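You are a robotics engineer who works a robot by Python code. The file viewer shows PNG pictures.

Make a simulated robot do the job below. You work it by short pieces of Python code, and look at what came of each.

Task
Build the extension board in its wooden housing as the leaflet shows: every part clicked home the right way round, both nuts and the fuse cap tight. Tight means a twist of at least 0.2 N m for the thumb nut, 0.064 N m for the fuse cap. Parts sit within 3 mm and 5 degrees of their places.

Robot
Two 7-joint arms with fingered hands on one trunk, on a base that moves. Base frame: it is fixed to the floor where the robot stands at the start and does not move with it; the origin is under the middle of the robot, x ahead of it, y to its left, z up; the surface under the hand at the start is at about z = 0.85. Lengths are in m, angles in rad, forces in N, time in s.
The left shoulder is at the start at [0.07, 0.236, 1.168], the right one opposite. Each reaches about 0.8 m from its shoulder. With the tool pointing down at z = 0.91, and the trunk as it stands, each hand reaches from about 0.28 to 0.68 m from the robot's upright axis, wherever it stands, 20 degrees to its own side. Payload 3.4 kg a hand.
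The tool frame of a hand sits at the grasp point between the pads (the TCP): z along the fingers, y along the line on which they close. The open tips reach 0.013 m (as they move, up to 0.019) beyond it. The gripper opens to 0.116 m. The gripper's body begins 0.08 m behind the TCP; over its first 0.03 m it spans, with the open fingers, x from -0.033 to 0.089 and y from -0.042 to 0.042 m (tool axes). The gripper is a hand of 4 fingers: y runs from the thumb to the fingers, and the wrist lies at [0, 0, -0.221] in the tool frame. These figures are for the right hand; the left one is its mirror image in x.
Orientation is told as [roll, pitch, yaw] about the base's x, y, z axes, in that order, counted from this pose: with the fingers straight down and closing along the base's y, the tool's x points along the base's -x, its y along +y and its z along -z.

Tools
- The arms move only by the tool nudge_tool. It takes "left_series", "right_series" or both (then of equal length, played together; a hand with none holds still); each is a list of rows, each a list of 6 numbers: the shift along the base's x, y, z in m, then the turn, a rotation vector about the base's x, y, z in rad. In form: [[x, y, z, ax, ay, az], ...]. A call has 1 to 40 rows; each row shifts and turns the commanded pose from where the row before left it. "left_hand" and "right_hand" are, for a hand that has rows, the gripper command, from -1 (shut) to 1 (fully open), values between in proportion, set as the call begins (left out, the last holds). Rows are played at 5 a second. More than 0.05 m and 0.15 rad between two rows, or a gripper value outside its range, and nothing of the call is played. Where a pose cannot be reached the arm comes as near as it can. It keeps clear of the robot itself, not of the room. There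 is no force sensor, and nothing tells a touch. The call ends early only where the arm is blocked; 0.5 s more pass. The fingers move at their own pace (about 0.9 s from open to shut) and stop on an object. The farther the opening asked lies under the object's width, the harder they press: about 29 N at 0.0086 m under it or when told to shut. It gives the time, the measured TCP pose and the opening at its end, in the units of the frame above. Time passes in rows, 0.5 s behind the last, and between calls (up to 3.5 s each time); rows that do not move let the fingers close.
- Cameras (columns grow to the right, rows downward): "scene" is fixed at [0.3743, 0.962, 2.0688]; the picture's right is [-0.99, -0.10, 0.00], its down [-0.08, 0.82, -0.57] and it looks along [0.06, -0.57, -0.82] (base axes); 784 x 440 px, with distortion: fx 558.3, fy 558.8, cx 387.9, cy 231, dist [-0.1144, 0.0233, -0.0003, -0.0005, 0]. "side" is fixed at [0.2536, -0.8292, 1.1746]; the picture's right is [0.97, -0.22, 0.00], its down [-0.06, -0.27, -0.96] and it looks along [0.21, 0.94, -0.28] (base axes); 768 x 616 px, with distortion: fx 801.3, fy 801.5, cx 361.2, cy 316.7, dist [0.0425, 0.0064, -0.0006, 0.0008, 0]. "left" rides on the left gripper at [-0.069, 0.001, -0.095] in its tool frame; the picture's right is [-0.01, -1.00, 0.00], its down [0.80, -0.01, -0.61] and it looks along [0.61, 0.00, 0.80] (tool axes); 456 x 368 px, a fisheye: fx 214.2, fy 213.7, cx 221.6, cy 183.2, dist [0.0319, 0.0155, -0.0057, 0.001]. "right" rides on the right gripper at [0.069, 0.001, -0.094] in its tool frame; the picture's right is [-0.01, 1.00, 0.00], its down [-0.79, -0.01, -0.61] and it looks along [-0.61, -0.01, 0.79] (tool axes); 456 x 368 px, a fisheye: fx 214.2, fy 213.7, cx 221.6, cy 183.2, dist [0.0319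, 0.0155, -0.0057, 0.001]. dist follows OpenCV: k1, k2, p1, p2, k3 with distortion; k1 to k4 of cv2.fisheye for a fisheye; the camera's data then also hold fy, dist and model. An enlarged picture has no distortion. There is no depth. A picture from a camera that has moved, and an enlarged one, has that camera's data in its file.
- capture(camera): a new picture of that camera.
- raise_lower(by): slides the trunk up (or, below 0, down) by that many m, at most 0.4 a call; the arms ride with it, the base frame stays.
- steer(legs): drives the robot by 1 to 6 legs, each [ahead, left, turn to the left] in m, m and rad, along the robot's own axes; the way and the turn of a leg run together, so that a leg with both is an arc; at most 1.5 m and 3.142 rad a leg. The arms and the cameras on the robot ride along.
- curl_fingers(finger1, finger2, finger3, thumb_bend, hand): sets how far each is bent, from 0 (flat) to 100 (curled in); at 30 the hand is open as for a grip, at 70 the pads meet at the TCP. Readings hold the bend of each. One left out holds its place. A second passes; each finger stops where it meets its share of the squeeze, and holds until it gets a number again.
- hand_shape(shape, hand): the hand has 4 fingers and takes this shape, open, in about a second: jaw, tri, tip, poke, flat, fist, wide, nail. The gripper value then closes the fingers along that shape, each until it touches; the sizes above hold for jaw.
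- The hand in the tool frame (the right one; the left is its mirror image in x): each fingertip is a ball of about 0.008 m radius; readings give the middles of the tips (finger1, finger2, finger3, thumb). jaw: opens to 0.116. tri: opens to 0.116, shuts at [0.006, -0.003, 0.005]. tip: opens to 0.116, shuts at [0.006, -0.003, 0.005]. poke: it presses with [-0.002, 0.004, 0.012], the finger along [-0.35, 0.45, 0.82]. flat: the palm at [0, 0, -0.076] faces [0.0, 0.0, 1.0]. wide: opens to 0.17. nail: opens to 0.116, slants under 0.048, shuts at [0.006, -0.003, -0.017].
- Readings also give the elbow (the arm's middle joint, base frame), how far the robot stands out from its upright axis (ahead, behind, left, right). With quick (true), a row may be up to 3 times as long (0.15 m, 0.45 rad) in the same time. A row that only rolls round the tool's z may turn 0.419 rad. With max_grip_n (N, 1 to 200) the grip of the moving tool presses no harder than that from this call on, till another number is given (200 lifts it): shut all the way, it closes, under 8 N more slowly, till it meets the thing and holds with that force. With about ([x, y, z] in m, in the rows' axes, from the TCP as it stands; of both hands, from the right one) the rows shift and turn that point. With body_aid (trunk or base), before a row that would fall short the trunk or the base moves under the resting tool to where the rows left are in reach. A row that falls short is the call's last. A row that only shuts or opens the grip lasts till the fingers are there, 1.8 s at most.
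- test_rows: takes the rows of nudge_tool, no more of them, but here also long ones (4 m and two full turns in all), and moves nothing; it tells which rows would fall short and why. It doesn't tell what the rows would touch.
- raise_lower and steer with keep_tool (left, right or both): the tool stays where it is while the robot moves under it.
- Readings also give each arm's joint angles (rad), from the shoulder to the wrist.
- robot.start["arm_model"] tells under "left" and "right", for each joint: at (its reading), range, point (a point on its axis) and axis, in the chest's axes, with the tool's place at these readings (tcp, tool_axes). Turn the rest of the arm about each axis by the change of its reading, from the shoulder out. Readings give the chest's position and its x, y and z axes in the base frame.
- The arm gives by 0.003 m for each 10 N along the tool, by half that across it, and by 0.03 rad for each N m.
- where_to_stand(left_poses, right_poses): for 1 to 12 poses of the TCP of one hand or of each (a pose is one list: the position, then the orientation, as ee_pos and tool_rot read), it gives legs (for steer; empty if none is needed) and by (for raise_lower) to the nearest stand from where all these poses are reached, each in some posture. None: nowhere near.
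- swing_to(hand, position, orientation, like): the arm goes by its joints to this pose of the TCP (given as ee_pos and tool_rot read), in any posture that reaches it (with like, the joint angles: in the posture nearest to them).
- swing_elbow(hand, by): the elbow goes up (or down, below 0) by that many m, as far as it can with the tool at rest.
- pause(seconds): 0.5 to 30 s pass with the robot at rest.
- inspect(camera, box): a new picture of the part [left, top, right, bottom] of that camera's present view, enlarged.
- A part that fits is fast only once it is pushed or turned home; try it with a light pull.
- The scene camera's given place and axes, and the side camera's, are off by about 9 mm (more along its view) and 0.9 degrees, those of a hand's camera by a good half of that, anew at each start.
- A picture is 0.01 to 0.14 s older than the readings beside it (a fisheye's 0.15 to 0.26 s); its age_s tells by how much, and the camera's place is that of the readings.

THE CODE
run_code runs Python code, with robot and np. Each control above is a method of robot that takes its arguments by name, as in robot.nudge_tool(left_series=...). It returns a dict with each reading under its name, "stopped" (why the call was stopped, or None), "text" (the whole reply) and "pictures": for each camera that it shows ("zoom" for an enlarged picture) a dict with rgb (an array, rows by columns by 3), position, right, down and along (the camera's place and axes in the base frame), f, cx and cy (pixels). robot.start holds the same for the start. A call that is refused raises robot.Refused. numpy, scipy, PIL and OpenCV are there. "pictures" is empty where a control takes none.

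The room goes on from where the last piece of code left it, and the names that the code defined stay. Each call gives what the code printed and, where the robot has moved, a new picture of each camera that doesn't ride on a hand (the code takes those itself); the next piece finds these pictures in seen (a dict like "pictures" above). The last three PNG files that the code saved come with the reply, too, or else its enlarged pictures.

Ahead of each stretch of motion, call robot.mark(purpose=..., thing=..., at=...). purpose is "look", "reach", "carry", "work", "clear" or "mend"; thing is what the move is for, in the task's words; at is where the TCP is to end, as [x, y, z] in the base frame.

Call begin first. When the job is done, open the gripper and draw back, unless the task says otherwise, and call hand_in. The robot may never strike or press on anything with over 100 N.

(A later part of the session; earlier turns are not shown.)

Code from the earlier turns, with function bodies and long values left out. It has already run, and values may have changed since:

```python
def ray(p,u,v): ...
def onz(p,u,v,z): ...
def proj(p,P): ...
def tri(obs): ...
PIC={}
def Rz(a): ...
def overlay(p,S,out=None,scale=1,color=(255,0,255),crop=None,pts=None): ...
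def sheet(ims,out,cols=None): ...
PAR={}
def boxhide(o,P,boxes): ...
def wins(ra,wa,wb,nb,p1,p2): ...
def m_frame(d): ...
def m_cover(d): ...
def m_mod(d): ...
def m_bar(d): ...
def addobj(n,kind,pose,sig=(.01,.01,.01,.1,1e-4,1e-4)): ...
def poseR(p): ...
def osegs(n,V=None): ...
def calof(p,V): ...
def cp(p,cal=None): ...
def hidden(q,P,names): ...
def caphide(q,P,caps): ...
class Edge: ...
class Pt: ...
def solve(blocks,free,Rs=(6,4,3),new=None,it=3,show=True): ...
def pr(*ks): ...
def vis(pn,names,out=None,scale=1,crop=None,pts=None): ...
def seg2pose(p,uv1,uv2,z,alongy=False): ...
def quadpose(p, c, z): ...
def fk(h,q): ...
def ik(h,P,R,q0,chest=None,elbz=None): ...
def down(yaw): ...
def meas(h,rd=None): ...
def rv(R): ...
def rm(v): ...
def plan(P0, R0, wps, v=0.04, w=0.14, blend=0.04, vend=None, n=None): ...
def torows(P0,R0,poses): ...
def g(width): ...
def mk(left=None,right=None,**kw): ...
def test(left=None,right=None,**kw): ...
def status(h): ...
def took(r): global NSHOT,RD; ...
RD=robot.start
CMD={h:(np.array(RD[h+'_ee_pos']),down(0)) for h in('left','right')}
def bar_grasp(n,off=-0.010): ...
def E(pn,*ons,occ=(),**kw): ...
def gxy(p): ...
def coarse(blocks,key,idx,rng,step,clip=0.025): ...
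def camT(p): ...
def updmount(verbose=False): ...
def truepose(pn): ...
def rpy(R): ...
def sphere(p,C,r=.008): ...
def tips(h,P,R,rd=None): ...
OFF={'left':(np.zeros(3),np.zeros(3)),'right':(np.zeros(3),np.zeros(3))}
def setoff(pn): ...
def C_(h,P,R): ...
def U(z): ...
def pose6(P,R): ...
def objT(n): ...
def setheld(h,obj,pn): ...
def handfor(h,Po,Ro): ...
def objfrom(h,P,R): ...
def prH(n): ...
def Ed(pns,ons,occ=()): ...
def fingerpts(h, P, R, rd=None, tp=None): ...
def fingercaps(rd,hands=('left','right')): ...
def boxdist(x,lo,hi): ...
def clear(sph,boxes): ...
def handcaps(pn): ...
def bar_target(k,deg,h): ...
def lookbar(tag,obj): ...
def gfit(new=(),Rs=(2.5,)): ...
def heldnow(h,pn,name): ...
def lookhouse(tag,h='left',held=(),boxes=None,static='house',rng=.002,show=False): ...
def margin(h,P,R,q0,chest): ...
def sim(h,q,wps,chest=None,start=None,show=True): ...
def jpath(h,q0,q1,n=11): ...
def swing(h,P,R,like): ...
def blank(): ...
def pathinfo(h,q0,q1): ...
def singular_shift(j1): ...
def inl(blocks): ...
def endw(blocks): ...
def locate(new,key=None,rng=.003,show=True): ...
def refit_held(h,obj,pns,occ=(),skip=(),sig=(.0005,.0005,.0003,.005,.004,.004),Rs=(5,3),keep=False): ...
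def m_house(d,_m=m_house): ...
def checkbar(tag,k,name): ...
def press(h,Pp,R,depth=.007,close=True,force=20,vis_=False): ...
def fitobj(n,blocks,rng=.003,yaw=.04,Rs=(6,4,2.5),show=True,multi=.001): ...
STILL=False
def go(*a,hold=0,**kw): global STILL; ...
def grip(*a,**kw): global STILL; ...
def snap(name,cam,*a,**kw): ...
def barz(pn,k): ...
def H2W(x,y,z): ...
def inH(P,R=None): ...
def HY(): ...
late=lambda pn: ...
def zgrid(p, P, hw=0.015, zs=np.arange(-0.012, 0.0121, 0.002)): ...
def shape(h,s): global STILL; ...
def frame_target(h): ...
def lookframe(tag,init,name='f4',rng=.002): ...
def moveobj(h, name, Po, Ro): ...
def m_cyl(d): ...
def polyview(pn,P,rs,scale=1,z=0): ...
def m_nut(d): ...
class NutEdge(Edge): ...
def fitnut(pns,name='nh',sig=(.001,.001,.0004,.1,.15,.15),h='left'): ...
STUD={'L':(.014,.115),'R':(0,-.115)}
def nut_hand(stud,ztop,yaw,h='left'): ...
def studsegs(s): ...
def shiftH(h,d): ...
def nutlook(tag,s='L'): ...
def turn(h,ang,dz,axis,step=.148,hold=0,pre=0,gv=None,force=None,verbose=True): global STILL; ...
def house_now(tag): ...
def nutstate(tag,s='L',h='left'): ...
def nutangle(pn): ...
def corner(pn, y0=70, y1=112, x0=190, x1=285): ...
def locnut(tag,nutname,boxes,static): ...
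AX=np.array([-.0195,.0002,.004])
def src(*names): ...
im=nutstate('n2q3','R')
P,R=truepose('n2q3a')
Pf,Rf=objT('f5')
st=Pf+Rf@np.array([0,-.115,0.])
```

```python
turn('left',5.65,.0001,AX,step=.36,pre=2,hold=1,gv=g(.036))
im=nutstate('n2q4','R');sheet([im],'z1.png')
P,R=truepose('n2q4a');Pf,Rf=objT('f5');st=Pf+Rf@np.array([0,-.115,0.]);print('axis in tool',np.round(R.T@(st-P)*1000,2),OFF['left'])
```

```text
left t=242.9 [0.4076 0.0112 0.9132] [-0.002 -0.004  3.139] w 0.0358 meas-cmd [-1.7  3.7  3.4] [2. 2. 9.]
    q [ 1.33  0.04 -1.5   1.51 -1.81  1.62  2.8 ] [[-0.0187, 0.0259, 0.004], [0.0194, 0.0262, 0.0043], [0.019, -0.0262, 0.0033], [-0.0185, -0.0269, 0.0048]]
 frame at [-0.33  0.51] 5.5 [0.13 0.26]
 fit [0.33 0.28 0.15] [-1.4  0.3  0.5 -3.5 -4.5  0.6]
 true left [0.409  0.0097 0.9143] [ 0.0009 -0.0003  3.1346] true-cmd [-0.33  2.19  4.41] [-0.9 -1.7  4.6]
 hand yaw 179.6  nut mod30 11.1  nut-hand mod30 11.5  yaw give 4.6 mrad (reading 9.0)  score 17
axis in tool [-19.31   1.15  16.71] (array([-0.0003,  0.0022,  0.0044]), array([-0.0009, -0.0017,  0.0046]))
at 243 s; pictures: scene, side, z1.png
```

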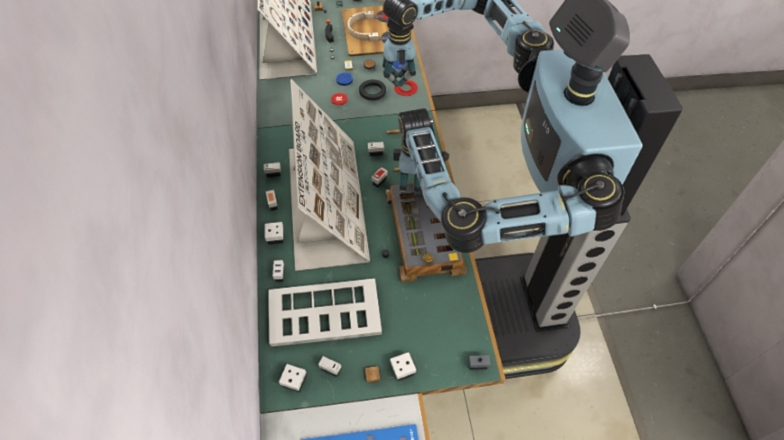

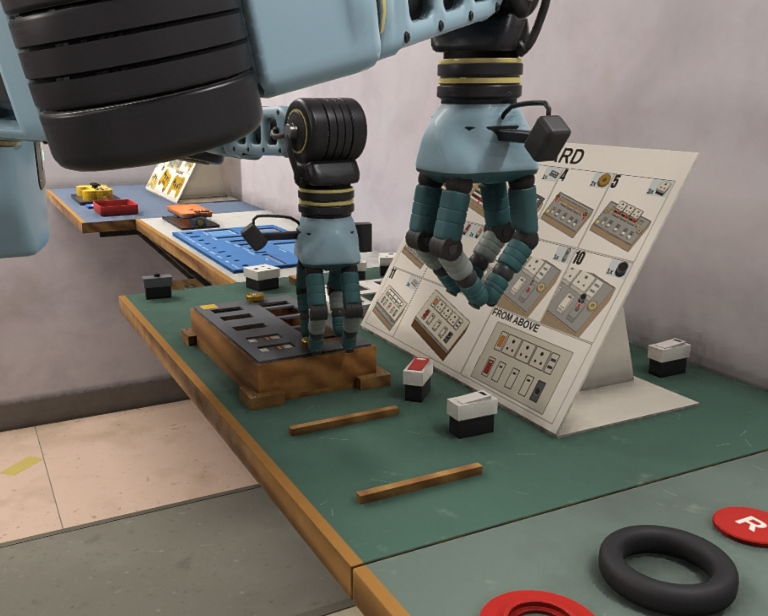

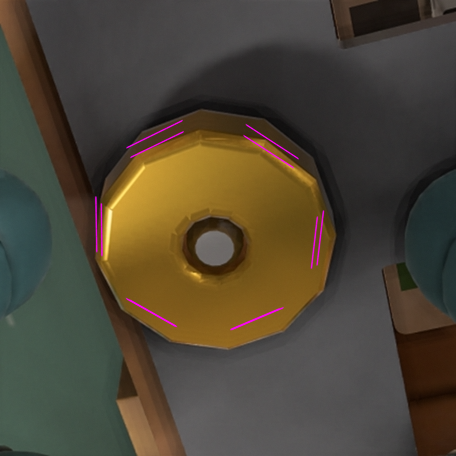

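```python
def turn(h,ang,dz,axis,step=.148,hold=0,pre=0,gv=None,force=None,verbose=True,shift=None):
    global STILL
    P0,R0=CMD[h];ab=R0@axis
    n=int(np.ceil(abs(ang)/step-1e-9));wt=np.ones(n+(1 if n>2 else 0))
    if n>2: wt[0]=wt[-1]=.5
    wt/=wt.sum();rows=[[0.]*6 for _ in range(pre)]+[[0,0,float(dz*w),0,0,float(ang*w)] for w in wt]+[[0.]*6 for _ in range(hold)]
    sh=np.zeros(3) if shift is None else np.array(shift,float)
    for i in range(3): rows[0][i]+=float(sh[i])
    a={h+'_series':rows,'about':[float(x) for x in ab]}
    if step>.15: a['quick']=True
    if gv is not None: a[h+'_hand']=gv
    if force is not None: a['max_grip_n']=force
    r=robot.nudge_tool(**a);took(r);STILL=hold>=2
    CMD[h]=(P0+sh+ab-Rz(ang)@ab+U(dz),Rz(ang)@R0);status(h)
    if verbose: print('    q',np.round(r[h+'_joint angles'],2),r[h+'_fingertips'])
    if r.get('stopped') or [k for k in r if 'out of reach' in k]: print(r['text']);CMD[h]=meas(h);raise RuntimeError('stopped')
turn('left',-5.65,-.0003,AX,step=.25,pre=3,hold=1,gv=-1,force=22,shift=[0.0002,-.001,.0008])
nutlook('n2s4','R')
```

```text
left t=248.8 [0.4047 0.0208 0.9174] [ 0.002 -0.006 -2.512] w 0.0119 meas-cmd [-1.   2.8  7.1] [-3.9  2.1  8. ]
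    q [ 1.52  0.08 -1.68  1.56 -1.62  1.45 -2.82] [[-0.0191, 0.0101, 0.0022], [0.0192, 0.0043, 0.0029], [0.0193, -0.0057, 0.0039], [-0.0185, -0.0109, 0.0021]]
at 249 s; pictures: scene, side, z1.png
```

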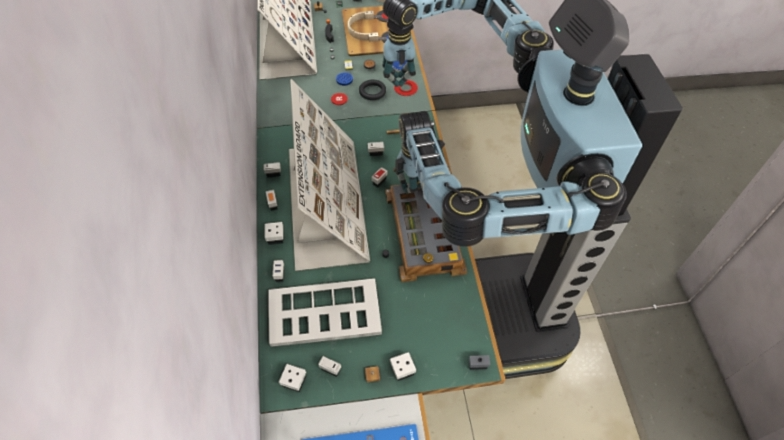

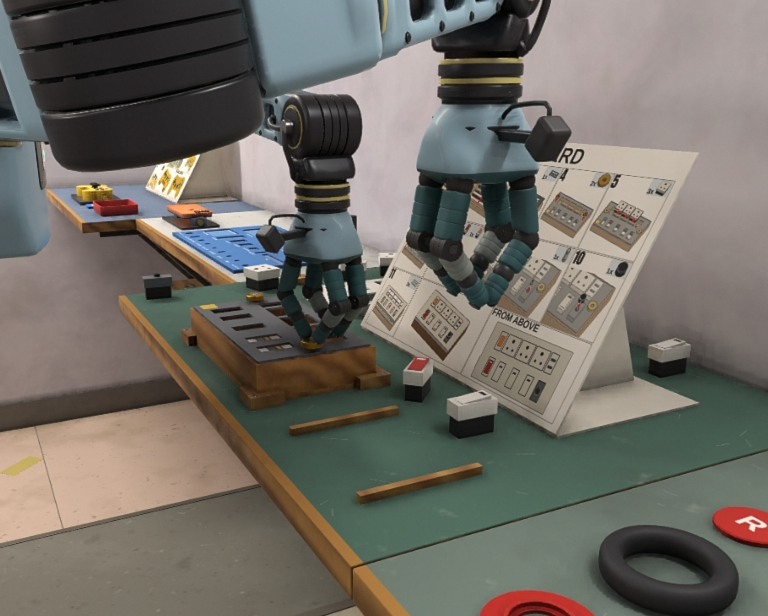

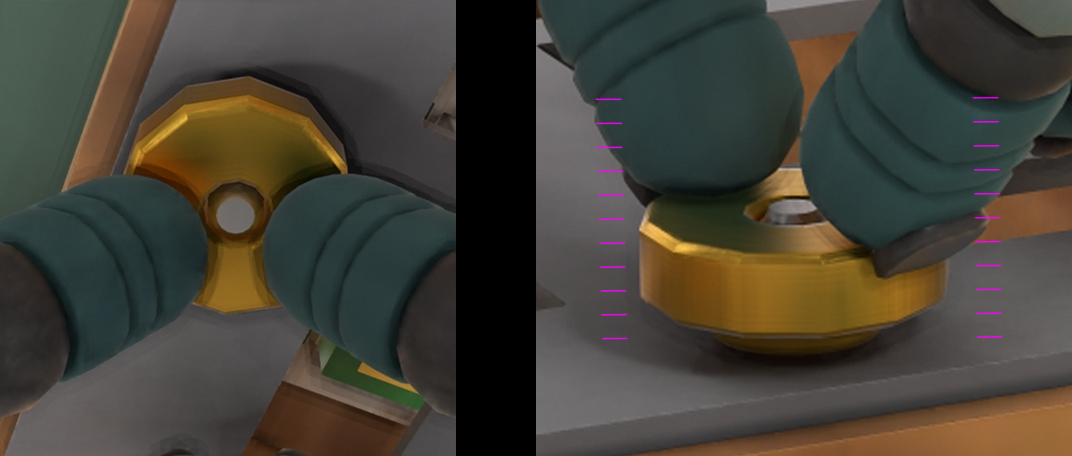

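```python
turn('left',5.65,0.,AX,step=.36,pre=2,gv=g(.036))
turn('left',-1.6,0.,AX,step=.25,pre=3,hold=1,gv=-1,force=200)
nutlook('n2s5','R');print(corner('n2s5n'))
```

```text
left t=253.9 [0.4088 0.0088 0.9146] [-0.002 -0.003 -3.141] w 0.0358 meas-cmd [-0.7  2.3  4.3] [ 2.   1.  12.2]
    q [ 1.35  0.03 -1.51  1.51 -1.79  1.61  2.81] [[-0.0193, 0.0257, 0.005], [0.0189, 0.0262, 0.0055], [0.019, -0.0265, 0.0037], [-0.0183, -0.0267, 0.005]]
  left t=257.4 [ 0.3883 -0.0081  0.9164] [ 0.001 -0.006  1.531] w 0.011 meas-cmd [-1.1  4.9  6.1] [4.  0.8 1. ]
    q [ 1.42 -0.01 -1.59  1.54 -1.72  1.55  1.28] [[-0.0184, 0.0107, 0.002], [0.0188, 0.0024, 0.0044], [0.0188, -0.0056, 0.0037], [-0.018, -0.0108, 0.0028]]
(19.5, 0.83)
at 257 s; pictures: scene, side, z1.png
```

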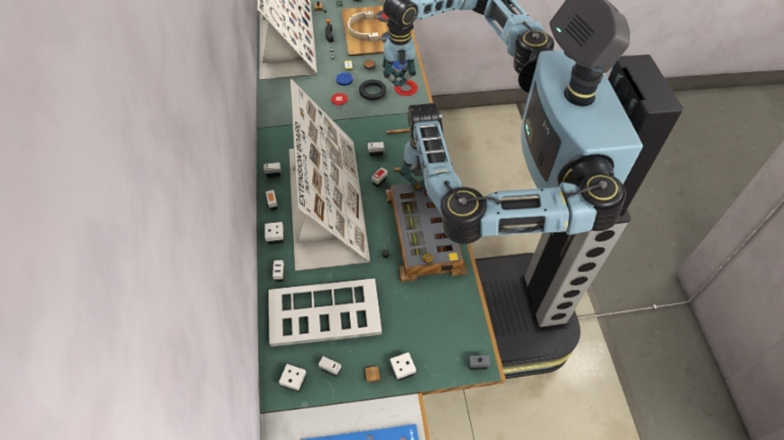

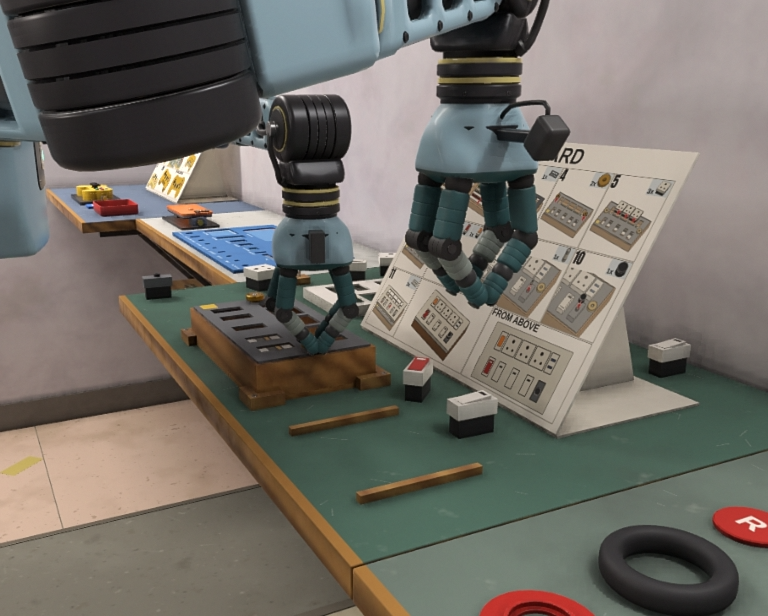

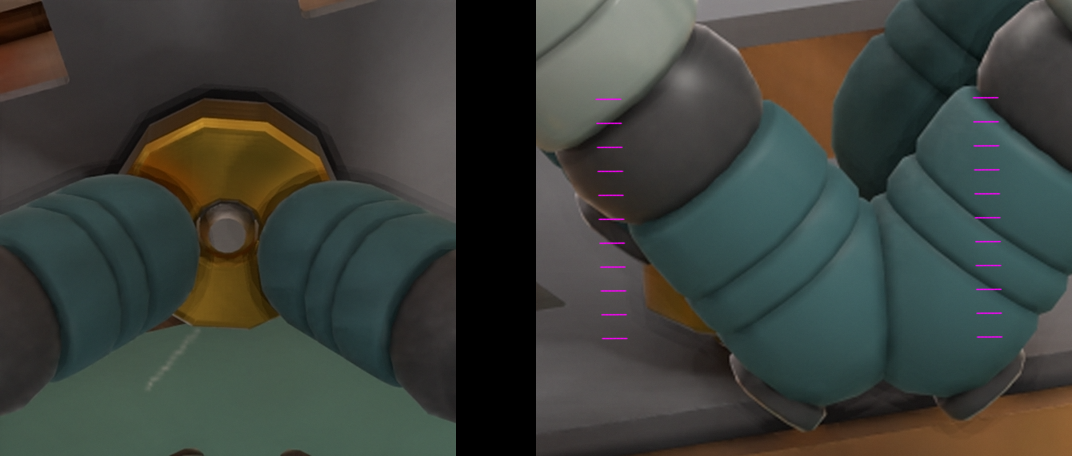

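```python
def give(h='left'): return rv(meas(h)[1]@CMD[h][1].T)[2]*1000
tot=1.6;ims=[]
for i,a in enumerate([1.4,1.0,.6,.5,.5]):
    turn('left',-a,0.,AX,step=.25,verbose=False);tot+=a
    snap('n2t%d'%i,'left',box=[178,102,262,186]);c=corner('n2t%d'%i);gv=give();ims.append(PIC['n2t%d'%i]['rgb'])
    print('total %.1f give %.1f corner'%(tot,gv),c)
    if gv>13 or abs((c[0]-19.5+15)%30-15)>5: break
sheet(ims,'z1.png')
```

```text
left t=259.3 [0.3713 0.0075 0.9173] [ 0.001 -0.006  0.133] w 0.011 meas-cmd [0.6 3.7 7. ] [ 1.5 -3.8  3. ]
total 3.0 give 3.0 corner (20.0, 0.59)
  left t=260.9 [0.3783 0.0234 0.9175] [-0.003 -0.004 -0.864] w 0.011 meas-cmd [1.  2.1 7.2] [-3.5  1.   6. ]
total 4.0 give 6.0 corner (20.8, 0.99)
  left t=262.3 [0.3867 0.027  0.9164] [ 0.004 -0.01  -1.463] w 0.011 meas-cmd [-1.1  1.1  6.1] [-7.5 -4.8  7. ]
total 4.6 give 7.0 corner (22.2, 1.33)
  left t=263.8 [0.3959 0.0263 0.9163] [ 0.001 -0.007 -1.961] w 0.011 meas-cmd [-1.5  1.7  6. ] [-5.  1.  9.]
total 5.1 give 9.0 corner (21.5, 0.72)
  left t=264.8 [0.4032 0.021  0.917 ] [ 0.    -0.003 -2.461] w 0.011 meas-cmd [-1.9  2.2  6.7] [-0.6  0.8  9. ]
total 5.6 give 9.0 corner (21.2, 0.74)
at 265 s; pictures: scene, side
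```

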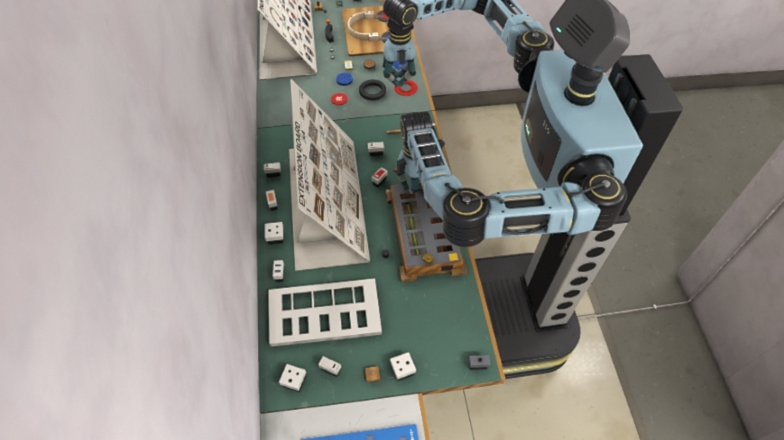

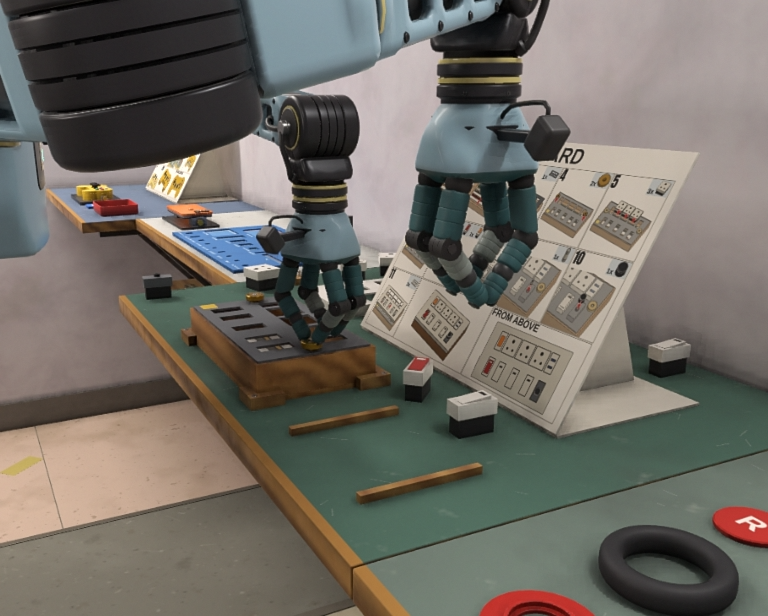

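```python
nutlook('n2s6','R')
ims=[overlay(PIC[t+'d'],zgrid(PIC[t+'d'],H2W(*STUD['R'],0),.016,np.arange(.003,.0231,.002)),crop=(116,180,652,536)) for t in ['n2s1b','n2s2','n2s4','n2s6']]
sheet(ims,'z1.png',cols=2)
print([k for k in PIC if k.startswith('n1')][-40:])
```

```text
[]
at 265 s; pictures: z1.png
```

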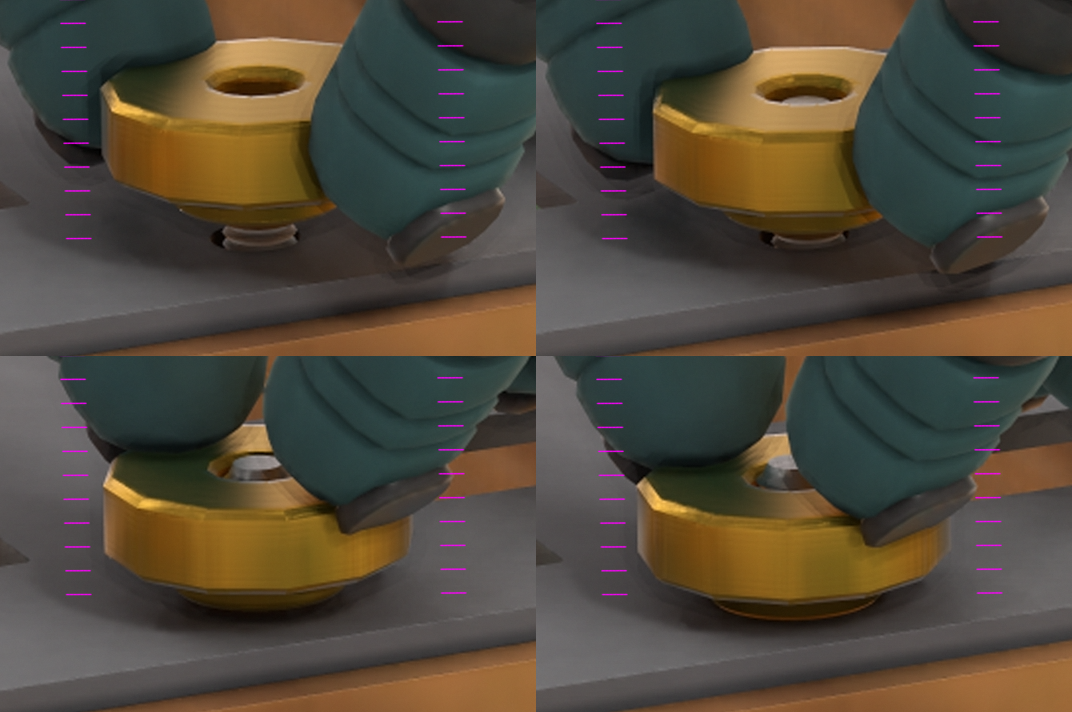

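```python
turn('left',3.0,0.,AX,step=.36,pre=2,gv=g(.036))
turn('left',-.5,0.,AX,step=.25,pre=3,hold=0,gv=-1,force=200,verbose=False)
snap('n2u','left',box=[178,102,262,186]);c0=corner('n2u');print(give(),c0);tot=.5;ims=[PIC['n2u']['rgb']]
for i,a in enumerate([.5,.4,.4]):
    turn('left',-a,0.,AX,step=.25,verbose=False);tot+=a
    snap('n2u%d'%i,'left',box=[178,102,262,186]);c=corner('n2u%d'%i);gv=give();ims.append(PIC['n2u%d'%i]['rgb'])
    print('total %.1f give %.1f corner'%(tot,gv),c)
    if gv>16 or abs((c[0]-c0[0]+15)%30-15)>6: break
sheet(ims,'z1.png',cols=2)
```

```text
left t=268.5 [0.3714 0.0002 0.9151] [ 0.    -0.004  0.541] w 0.036 meas-cmd [-1.9  3.7  4.8] [ 1.  -1.7 11. ]
    q [ 1.44  0.05 -1.62  1.65 -1.71  1.52  0.35] [[-0.0196, 0.0258, 0.0052], [0.0188, 0.0258, 0.004], [0.0187, -0.025, 0.0044], [-0.0182, -0.0261, 0.0048]]
  left t=270.8 [0.3688 0.0095 0.916 ] [ 0.001 -0.005  0.038] w 0.015 meas-cmd [-1.7  3.8  5.7] [ 1.1 -3.   8. ]
8.00343532839322 (14.8, 1.34)
  left t=271.9 [0.3714 0.0201 0.9167] [ 0.007  0.001 -0.457] w 0.0144 meas-cmd [-1.1  4.9  6.4] [ 7.6 -0.4 13. ]
total 1.0 give 13.0 corner (8.2, 0.91)
at 272 s; pictures: scene, side, z1.png
```

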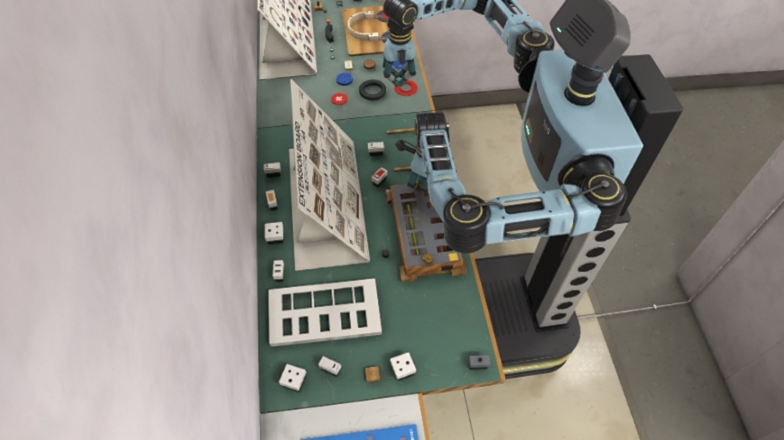

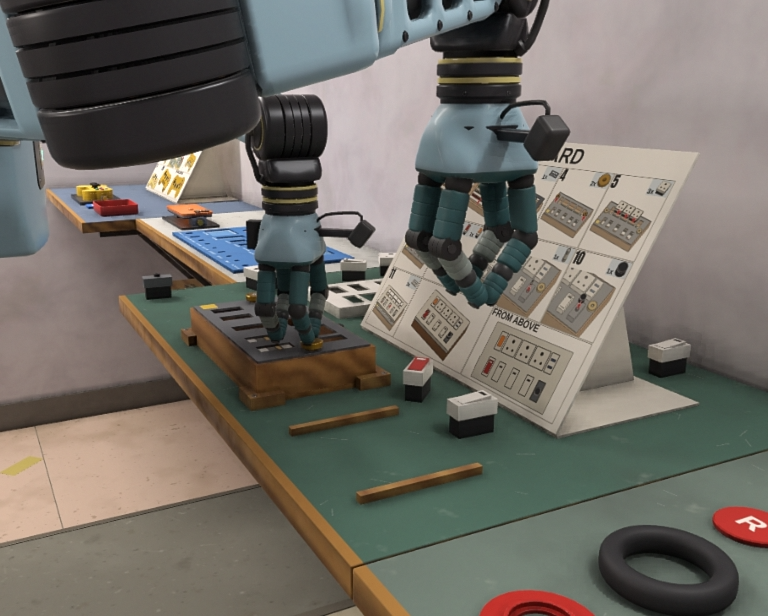

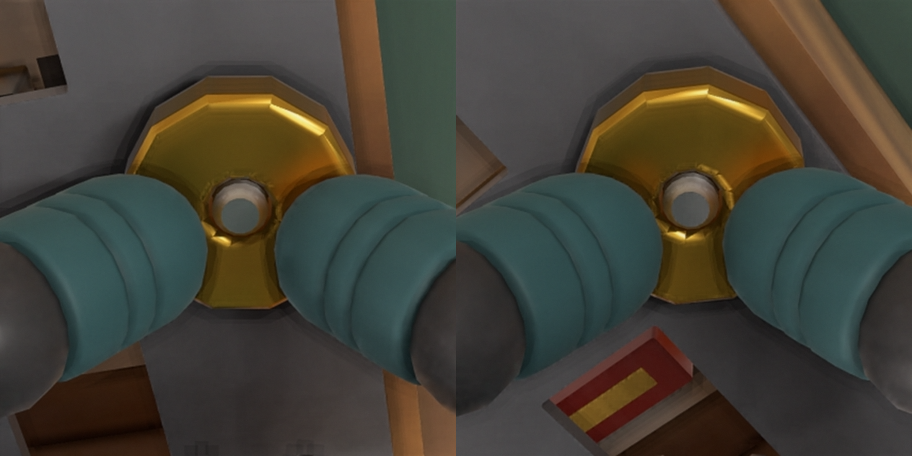

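```python
turn('left',-.45,0.,AX,step=.15,verbose=True)
snap('n2v','left',box=[178,102,262,186]);print(give(),corner('n2v'))
sheet([PIC['n2u0']['rgb'],PIC['n2v']['rgb']],'z1.png',cols=2)
```

```text
left t=273.2 [0.3764 0.0263 0.9164] [ 0.004 -0.006 -0.895] w 0.0145 meas-cmd [-1.6  4.4  6.1] [-0.7 -5.6 25. ]
    q [ 1.49  0.13 -1.66  1.7  -1.67  1.48 -1.12] [[-0.0185, 0.0107, 0.0021], [0.02, 0.0015, 0.0023], [0.0182, -0.0077, 0.003], [-0.02, -0.0118, 0.0009]]
25.015863860441108 (5.0, 1.12)
at 273 s; pictures: scene, side, z1.png
```

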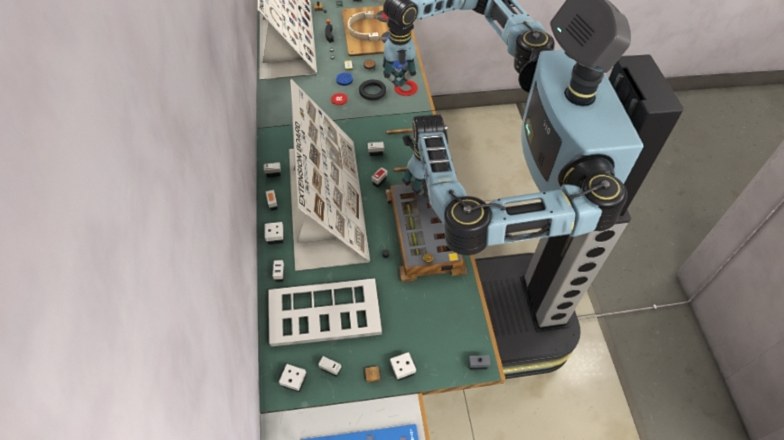

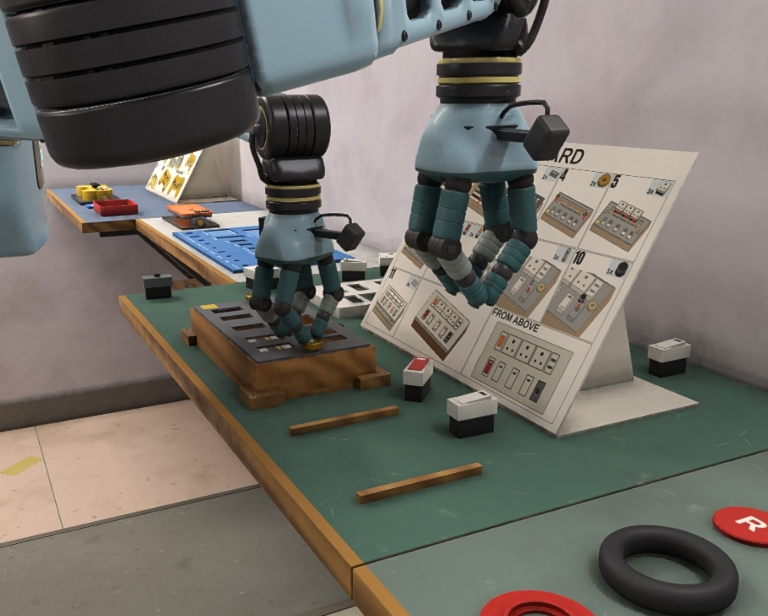

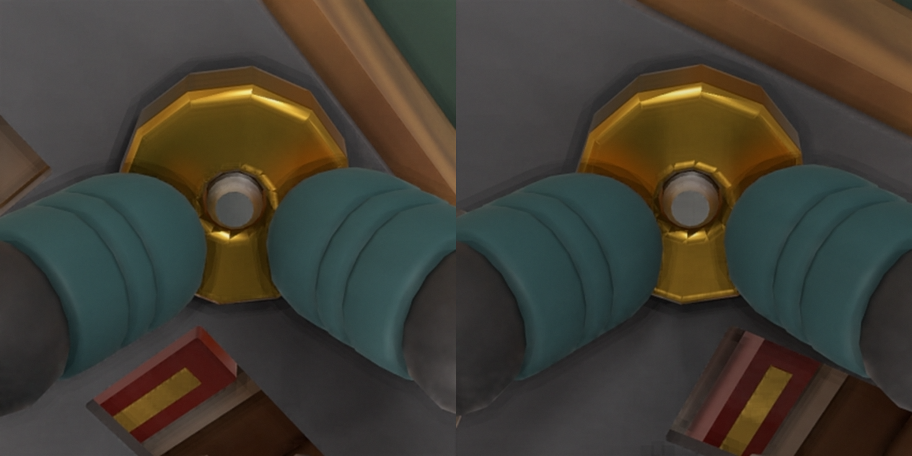

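```python
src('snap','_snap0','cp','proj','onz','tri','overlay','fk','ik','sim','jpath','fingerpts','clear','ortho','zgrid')
snap('w1','scene',box=[220,60,420,290]);snap('w2','scene',box=[440,150,700,400]);snap('w3','side',box=[500,130,768,470])
for n in('w1','w2','w3'): print(n,np.asarray(PIC[n]['rgb']).shape)
sheet([PIC['w1']['rgb']],'z1.png');sheet([PIC['w2']['rgb']],'z2.png');sheet([PIC['w3']['rgb']],'z3.png')
```

```text
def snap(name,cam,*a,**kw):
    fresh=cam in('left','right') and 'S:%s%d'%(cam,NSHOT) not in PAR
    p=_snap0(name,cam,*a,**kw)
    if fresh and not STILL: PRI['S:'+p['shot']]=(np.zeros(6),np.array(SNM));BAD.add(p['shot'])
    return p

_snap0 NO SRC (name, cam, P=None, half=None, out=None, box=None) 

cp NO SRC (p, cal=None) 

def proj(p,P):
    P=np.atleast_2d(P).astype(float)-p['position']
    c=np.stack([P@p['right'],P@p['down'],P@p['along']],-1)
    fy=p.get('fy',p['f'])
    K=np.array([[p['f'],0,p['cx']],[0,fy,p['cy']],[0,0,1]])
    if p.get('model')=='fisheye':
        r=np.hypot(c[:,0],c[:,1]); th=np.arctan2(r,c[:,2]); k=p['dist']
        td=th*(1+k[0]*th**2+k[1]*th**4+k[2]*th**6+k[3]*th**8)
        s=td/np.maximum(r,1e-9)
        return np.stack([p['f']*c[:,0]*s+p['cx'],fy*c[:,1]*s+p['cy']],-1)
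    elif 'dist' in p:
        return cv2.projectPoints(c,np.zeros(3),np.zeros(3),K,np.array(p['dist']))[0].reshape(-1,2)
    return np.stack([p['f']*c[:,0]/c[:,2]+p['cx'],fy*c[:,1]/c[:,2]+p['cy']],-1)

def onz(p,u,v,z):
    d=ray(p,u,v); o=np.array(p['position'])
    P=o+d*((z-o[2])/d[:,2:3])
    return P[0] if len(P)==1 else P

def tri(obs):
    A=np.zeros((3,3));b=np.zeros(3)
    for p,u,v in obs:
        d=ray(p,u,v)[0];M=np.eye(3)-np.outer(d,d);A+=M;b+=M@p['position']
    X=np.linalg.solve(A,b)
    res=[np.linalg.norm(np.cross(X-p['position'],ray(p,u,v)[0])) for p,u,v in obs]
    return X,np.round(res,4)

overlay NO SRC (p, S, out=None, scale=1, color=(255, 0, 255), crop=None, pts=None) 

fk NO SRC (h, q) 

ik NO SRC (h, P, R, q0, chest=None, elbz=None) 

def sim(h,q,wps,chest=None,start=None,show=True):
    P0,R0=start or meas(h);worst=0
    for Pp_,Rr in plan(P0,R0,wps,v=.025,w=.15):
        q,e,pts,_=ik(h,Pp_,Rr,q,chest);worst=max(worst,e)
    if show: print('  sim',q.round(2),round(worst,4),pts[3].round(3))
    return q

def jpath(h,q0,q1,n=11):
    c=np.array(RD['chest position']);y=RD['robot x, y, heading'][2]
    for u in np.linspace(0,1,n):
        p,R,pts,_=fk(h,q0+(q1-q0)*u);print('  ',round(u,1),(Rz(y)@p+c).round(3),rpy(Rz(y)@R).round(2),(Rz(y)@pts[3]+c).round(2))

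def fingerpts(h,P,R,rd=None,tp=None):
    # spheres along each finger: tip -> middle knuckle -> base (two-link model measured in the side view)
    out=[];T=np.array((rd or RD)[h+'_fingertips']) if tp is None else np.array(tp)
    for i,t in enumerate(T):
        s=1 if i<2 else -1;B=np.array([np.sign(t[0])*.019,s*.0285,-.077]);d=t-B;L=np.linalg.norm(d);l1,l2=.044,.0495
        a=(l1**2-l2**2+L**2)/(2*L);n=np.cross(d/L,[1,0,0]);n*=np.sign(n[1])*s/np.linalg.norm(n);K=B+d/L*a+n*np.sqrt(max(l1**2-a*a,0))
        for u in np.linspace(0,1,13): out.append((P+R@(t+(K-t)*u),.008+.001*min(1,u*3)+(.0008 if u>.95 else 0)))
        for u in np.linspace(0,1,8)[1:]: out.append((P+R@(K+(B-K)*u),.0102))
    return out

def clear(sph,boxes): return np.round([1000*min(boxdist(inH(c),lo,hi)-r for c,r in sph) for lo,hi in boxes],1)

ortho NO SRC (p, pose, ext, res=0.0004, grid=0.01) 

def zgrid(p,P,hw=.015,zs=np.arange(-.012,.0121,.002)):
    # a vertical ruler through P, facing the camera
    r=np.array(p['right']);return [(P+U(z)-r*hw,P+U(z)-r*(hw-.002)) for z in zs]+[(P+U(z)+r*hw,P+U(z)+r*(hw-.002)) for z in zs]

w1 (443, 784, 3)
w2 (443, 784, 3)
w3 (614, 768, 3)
at 273 s; pictures: z1.png, z2.png, z3.png
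```

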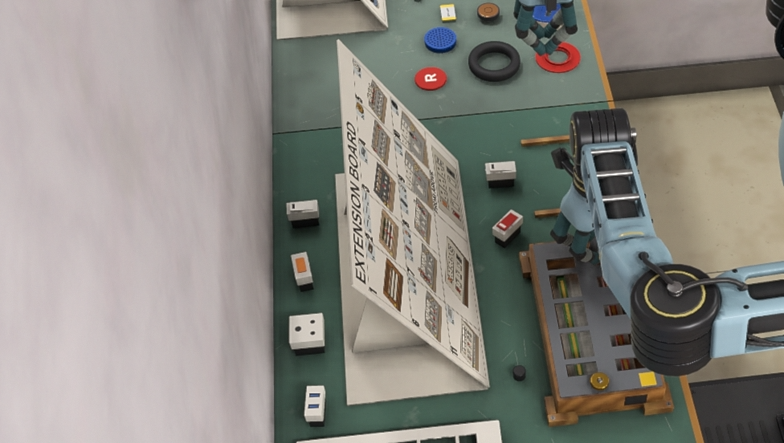

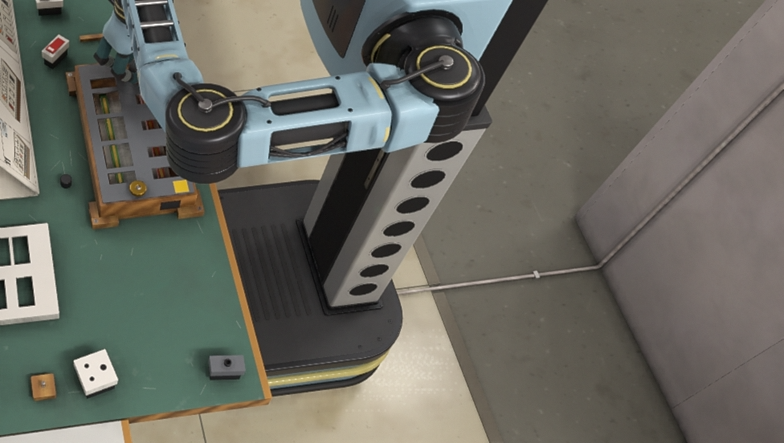

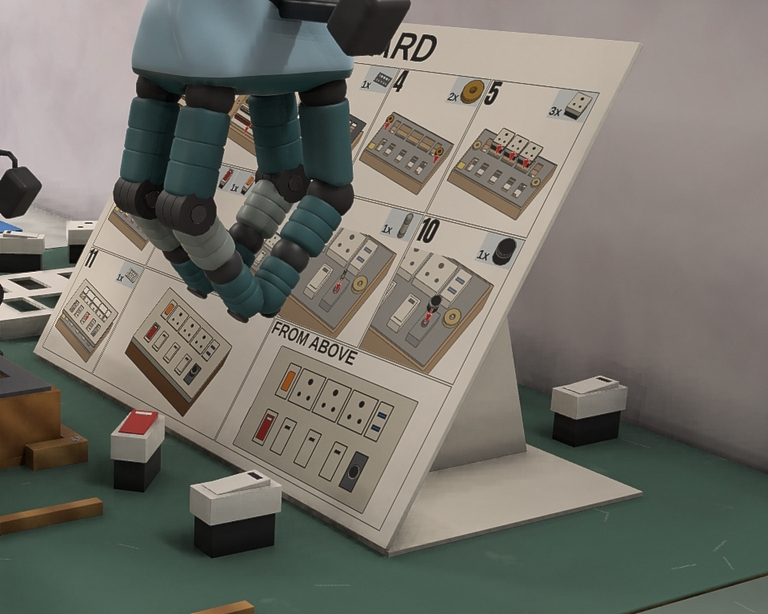

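```python
ah=np.array([np.cos(.238),np.sin(.238),0]);bh=np.array([-np.sin(.238),np.cos(.238),0])
def AB(P): P=np.array(P);return np.round([P@ah,P@bh,P[2]],4)
def W(a,b,z): return a*ah+b*bh+np.array([0,0,z])
print(list(PIC['w1'].keys()))
print([ (k,PIC[k]['cam'],np.asarray(PIC[k]['rgb']).shape) for k in list(PIC)[:40]])
w1=cp(PIC['w1']) if isinstance(cp(PIC['w1']),dict) else None
print(type(cp(PIC['w1'])))
```

```text
['position', 'right', 'down', 'along', 'f', 'cx', 'cy', 'age_s', 'rgb', 'cam', 'caps', 'rd']
[('S1', 'scene', (443, 784, 3)), ('S2', 'scene', (443, 784, 3)), ('S3', 'scene', (443, 784, 3)), ('D1', 'side', (614, 768, 3)), ('D2', 'side', (614, 768, 3)), ('D3', 'side', (614, 768, 3)), ('R1', 'right', (456, 456, 3)), ('R2', 'right', (456, 456, 3)), ('L1', 'left', (456, 456, 3)), ('Dtip', 'side', (614, 768, 3)), ('StipR', 'scene', (443, 784, 3)), ('StipL', 'scene', (443, 784, 3)), ('D0', 'side', (616, 768, 3)), ('S0', 'scene', (440, 784, 3)), ('Ra', 'right', (456, 456, 3)), ('Rb', 'right', (456, 456, 3)), ('Rc', 'right', (456, 456, 3)), ('La', 'left', (456, 456, 3)), ('Lb', 'left', (456, 456, 3)), ('Sa', 'scene', (443, 784, 3)), ('Sb', 'scene', (443, 784, 3)), ('Sc', 'scene', (443, 784, 3)), ('Sbar', 'scene', (443, 784, 3)), ('Scov', 'scene', (443, 784, 3)), ('Lbar', 'left', (456, 456, 3)), ('Lbar2', 'left', (456, 456, 3)), ('Lbar3', 'left', (456, 456, 3)), ('Rbar', 'right', (456, 456, 3)), ('Sm1', 'scene', (443, 784, 3)), ('Sm2', 'scene', (443, 784, 3)), ('Sm3', 'scene', (443, 784, 3)), ('Sm4', 'scene', (443, 784, 3)), ('Sm5', 'scene', (443, 784, 3)), ('Dm1', 'side', (614, 768, 3)), ('Dm2', 'side', (614, 768, 3)), ('Dm3', 'side', (614, 768, 3)), ('l1', 'left', (368, 456, 3)), ('r1', 'right', (368, 456, 3)), ('l1a', 'left', (456, 456, 3)), ('l1b', 'left', (456,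 456, 3))]
<class 'dict'>
at 273 s; pictures: none, as the robot has not moved
```

```python
sheet([PIC['D0']['rgb']],'z1.png');sheet([PIC['S0']['rgb']],'z2.png')
w1=cp(PIC['w1']);w3=cp(PIC['w3']);w2=cp(PIC['w2'])
print('table back',AB(onz(w1,273,134,.8495)),AB(onz(w1,274,440,.8495)),AB(onz(w3,768,462,.8495)),AB(onz(w3,640,425,.8495)))
print('top right',tri([(w1,337,40),(w3,641,42)]));print(AB(tri([(w1,337,40),(w3,641,42)])[0]))
print('plate',AB(onz(w1,347,404,.851)),AB(onz(w1,336,174,.851)),AB(onz(w3,642,492,.852)),AB(onz(w3,388,553,.852)),AB(onz(w1,489,387,.852)))
print('stand foot',AB(onz(w1,355,350,.853)),AB(onz(w3,527,450,.853)),AB(onz(w3,435,470,.853)))
for z in(.15,.2,.25,.3): print('column foot',z,AB(onz(w2,329,313,z)),AB(onz(w2,383,305,z)),AB(onz(w2,298,218,z)))
```

```text
table back [ 0.8239 -0.4177  0.8495] [0.8253 0.1448 0.8495] [ 0.8439 -0.3089  0.8495] [ 0.8292 -0.2222  0.8495]
top right (array([ 0.7413, -0.1419,  1.1147]), array([0.0003, 0.0003]))
[ 0.687  -0.3126  1.1147]
plate [0.7276 0.1039 0.851 ] [ 0.7264 -0.3154  0.851 ] [ 0.728 -0.313  0.852] [ 0.5377 -0.3133  0.852 ] [0.5354 0.1041 0.852 ]
stand foot [0.7126 0.0198 0.853 ] [ 0.7184 -0.2307  0.853 ] [ 0.6423 -0.2314  0.853 ]
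column foot 0.15 [-0.092   0.0721  0.15  ] [-0.2158  0.0699  0.15  ] [-0.0895 -0.1701  0.15  ]
column foot 0.2 [-0.0744  0.0921  0.2   ] [-0.1949  0.09    0.2   ] [-0.0719 -0.1438  0.2   ]
column foot 0.25 [-0.0567  0.1122  0.25  ] [-0.174   0.1101  0.25  ] [-0.0542 -0.1175  0.25  ]
column foot 0.3 [-0.039   0.1322  0.3   ] [-0.1531  0.1302  0.3   ] [-0.0366 -0.0912  0.3   ]
at 273 s; pictures: z1.png, z2.png
```

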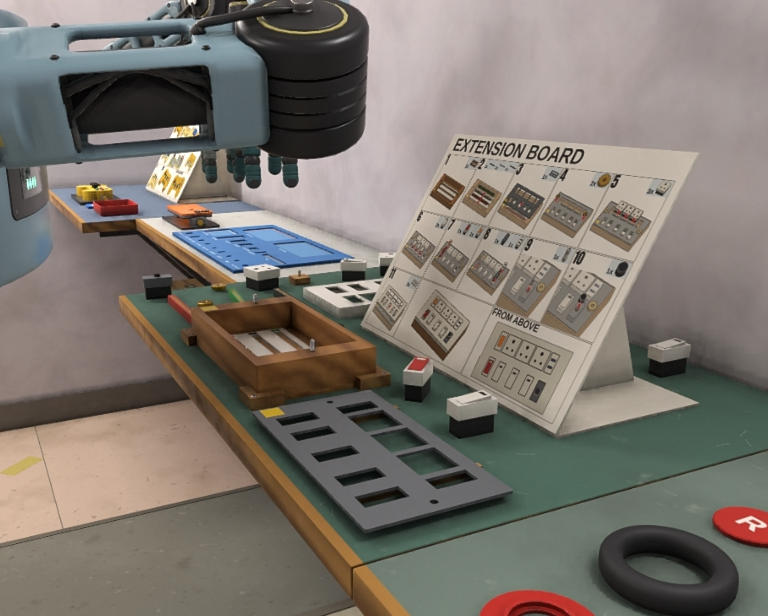

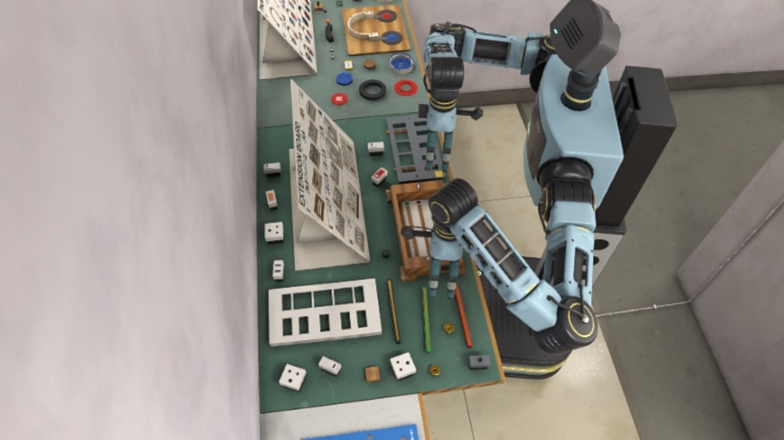

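```python
from scipy.ndimage import gaussian_filter,map_coordinates
D0=cp(PIC['D0']);S0=cp(PIC['S0'])
def warpwall(p,a,bs,zs):
    B,Z=np.meshgrid(bs,zs);P=a*ah[None]+B.reshape(-1,1)*bh[None]+Z.reshape(-1,1)*np.array([0,0,1.]);uv=proj(p,P)
    im=np.asarray(p['rgb']).astype(float).mean(-1);return map_coordinates(im,[uv[:,1],uv[:,0]],order=1,cval=np.nan).reshape(B.shape)
bs=np.arange(-.28,.25,.003);zs=np.arange(1.32,1.13,-.003)
def hp(x):
    m=np.isfinite(x);x0=np.where(m,x,0);f=lambda s:gaussian_filter(x0,s)/np.maximum(gaussian_filter(m*1.,s),1e-6);return np.where(m,f(1.5)-f(12),0)
res=[]
for a in np.arange(.80,.95,.005):
    A=hp(warpwall(D0,a,bs,zs));B=hp(warpwall(S0,a,bs,zs));res.append((round(a,3),round(float((A*B).sum()/np.sqrt((A*A).sum()*(B*B).sum())),2)))
print(res)
ab_=max(res,key=lambda r:r[1])[0]
ims=[np.repeat(np.clip(128+hp(warpwall(p,ab_,bs,zs))*20,0,255)[...,None],3,-1).astype(np.uint8).repeat(4,0).repeat(4,1) for p in(D0,S0)]
sheet(ims,'z1.png',cols=1)
```

```text
[(np.float64(0.8), 0.28), (np.float64(0.805), 0.06), (np.float64(0.81), -0.03), (np.float64(0.815), 0.06), (np.float64(0.82), 0.3), (np.float64(0.825), 0.69), (np.float64(0.83), 0.5), (np.float64(0.835), 0.14), (np.float64(0.84), -0.05), (np.float64(0.845), -0.1), (np.float64(0.85), -0.03), (np.float64(0.855), 0.02), (np.float64(0.86), 0.0), (np.float64(0.865), -0.01), (np.float64(0.87), -0.04), (np.float64(0.875), -0.11), (np.float64(0.88), -0.16), (np.float64(0.885), -0.17), (np.float64(0.89), -0.13), (np.float64(0.895), -0.13), (np.float64(0.9), -0.15), (np.float64(0.905), -0.12), (np.float64(0.91), -0.14), (np.float64(0.915), -0.12), (np.float64(0.92), -0.04), (np.float64(0.925), 0.01), (np.float64(0.93), 0.05), (np.float64(0.935), 0.05), (np.float64(0.94), 0.05), (np.float64(0.945), 0.01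)]
at 273 s; pictures: z1.png
```

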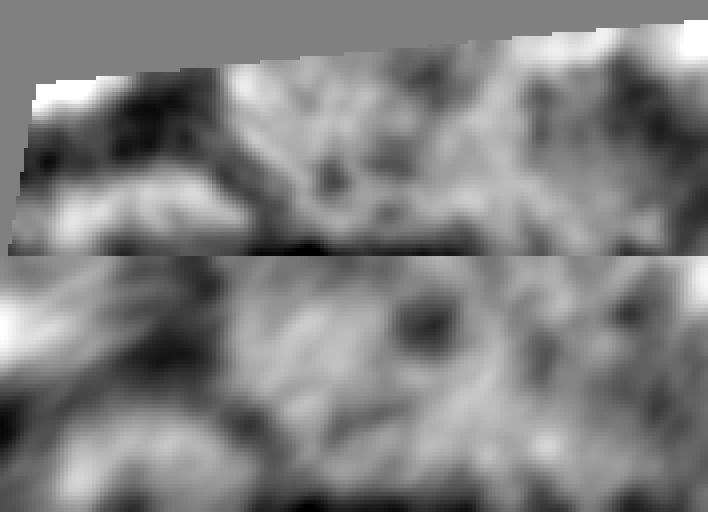

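```python
def onb(p,u,v,b):
    d=ray(p,u,v)[0];o=np.array(p['position']);return o+d*((b-o@bh)/(d@bh))
print('prop right edge',[AB(onb(w3,u,v,-.231)) for u,v in[(527,450),(517,385),(507,316)]])
snap('w4','scene',box=[280,200,380,280]);sheet([PIC['w4']['rgb']],'z1.png')
snap('w5','side',box=[385,0,600,320]);sheet([PIC['w5']['rgb']],'z2.png')
snap('w6','side',box=[230,90,400,370]);sheet([PIC['w6']['rgb']],'z3.png')
print(meas('right'))
```

```text
prop right edge [array([ 0.7181, -0.231 ,  0.8532]), array([ 0.7044, -0.231 ,  0.8985]), array([ 0.6909, -0.231 ,  0.9448])]
(array([ 0.4685, -0.2693,  1.0325]), array([[ 0.2418, -0.9703,  0.0046],
       [-0.9703, -0.2418,  0.0063],
       [-0.005 , -0.006 , -1.    ]]))
at 273 s; pictures: z1.png, z2.png, z3.png
```

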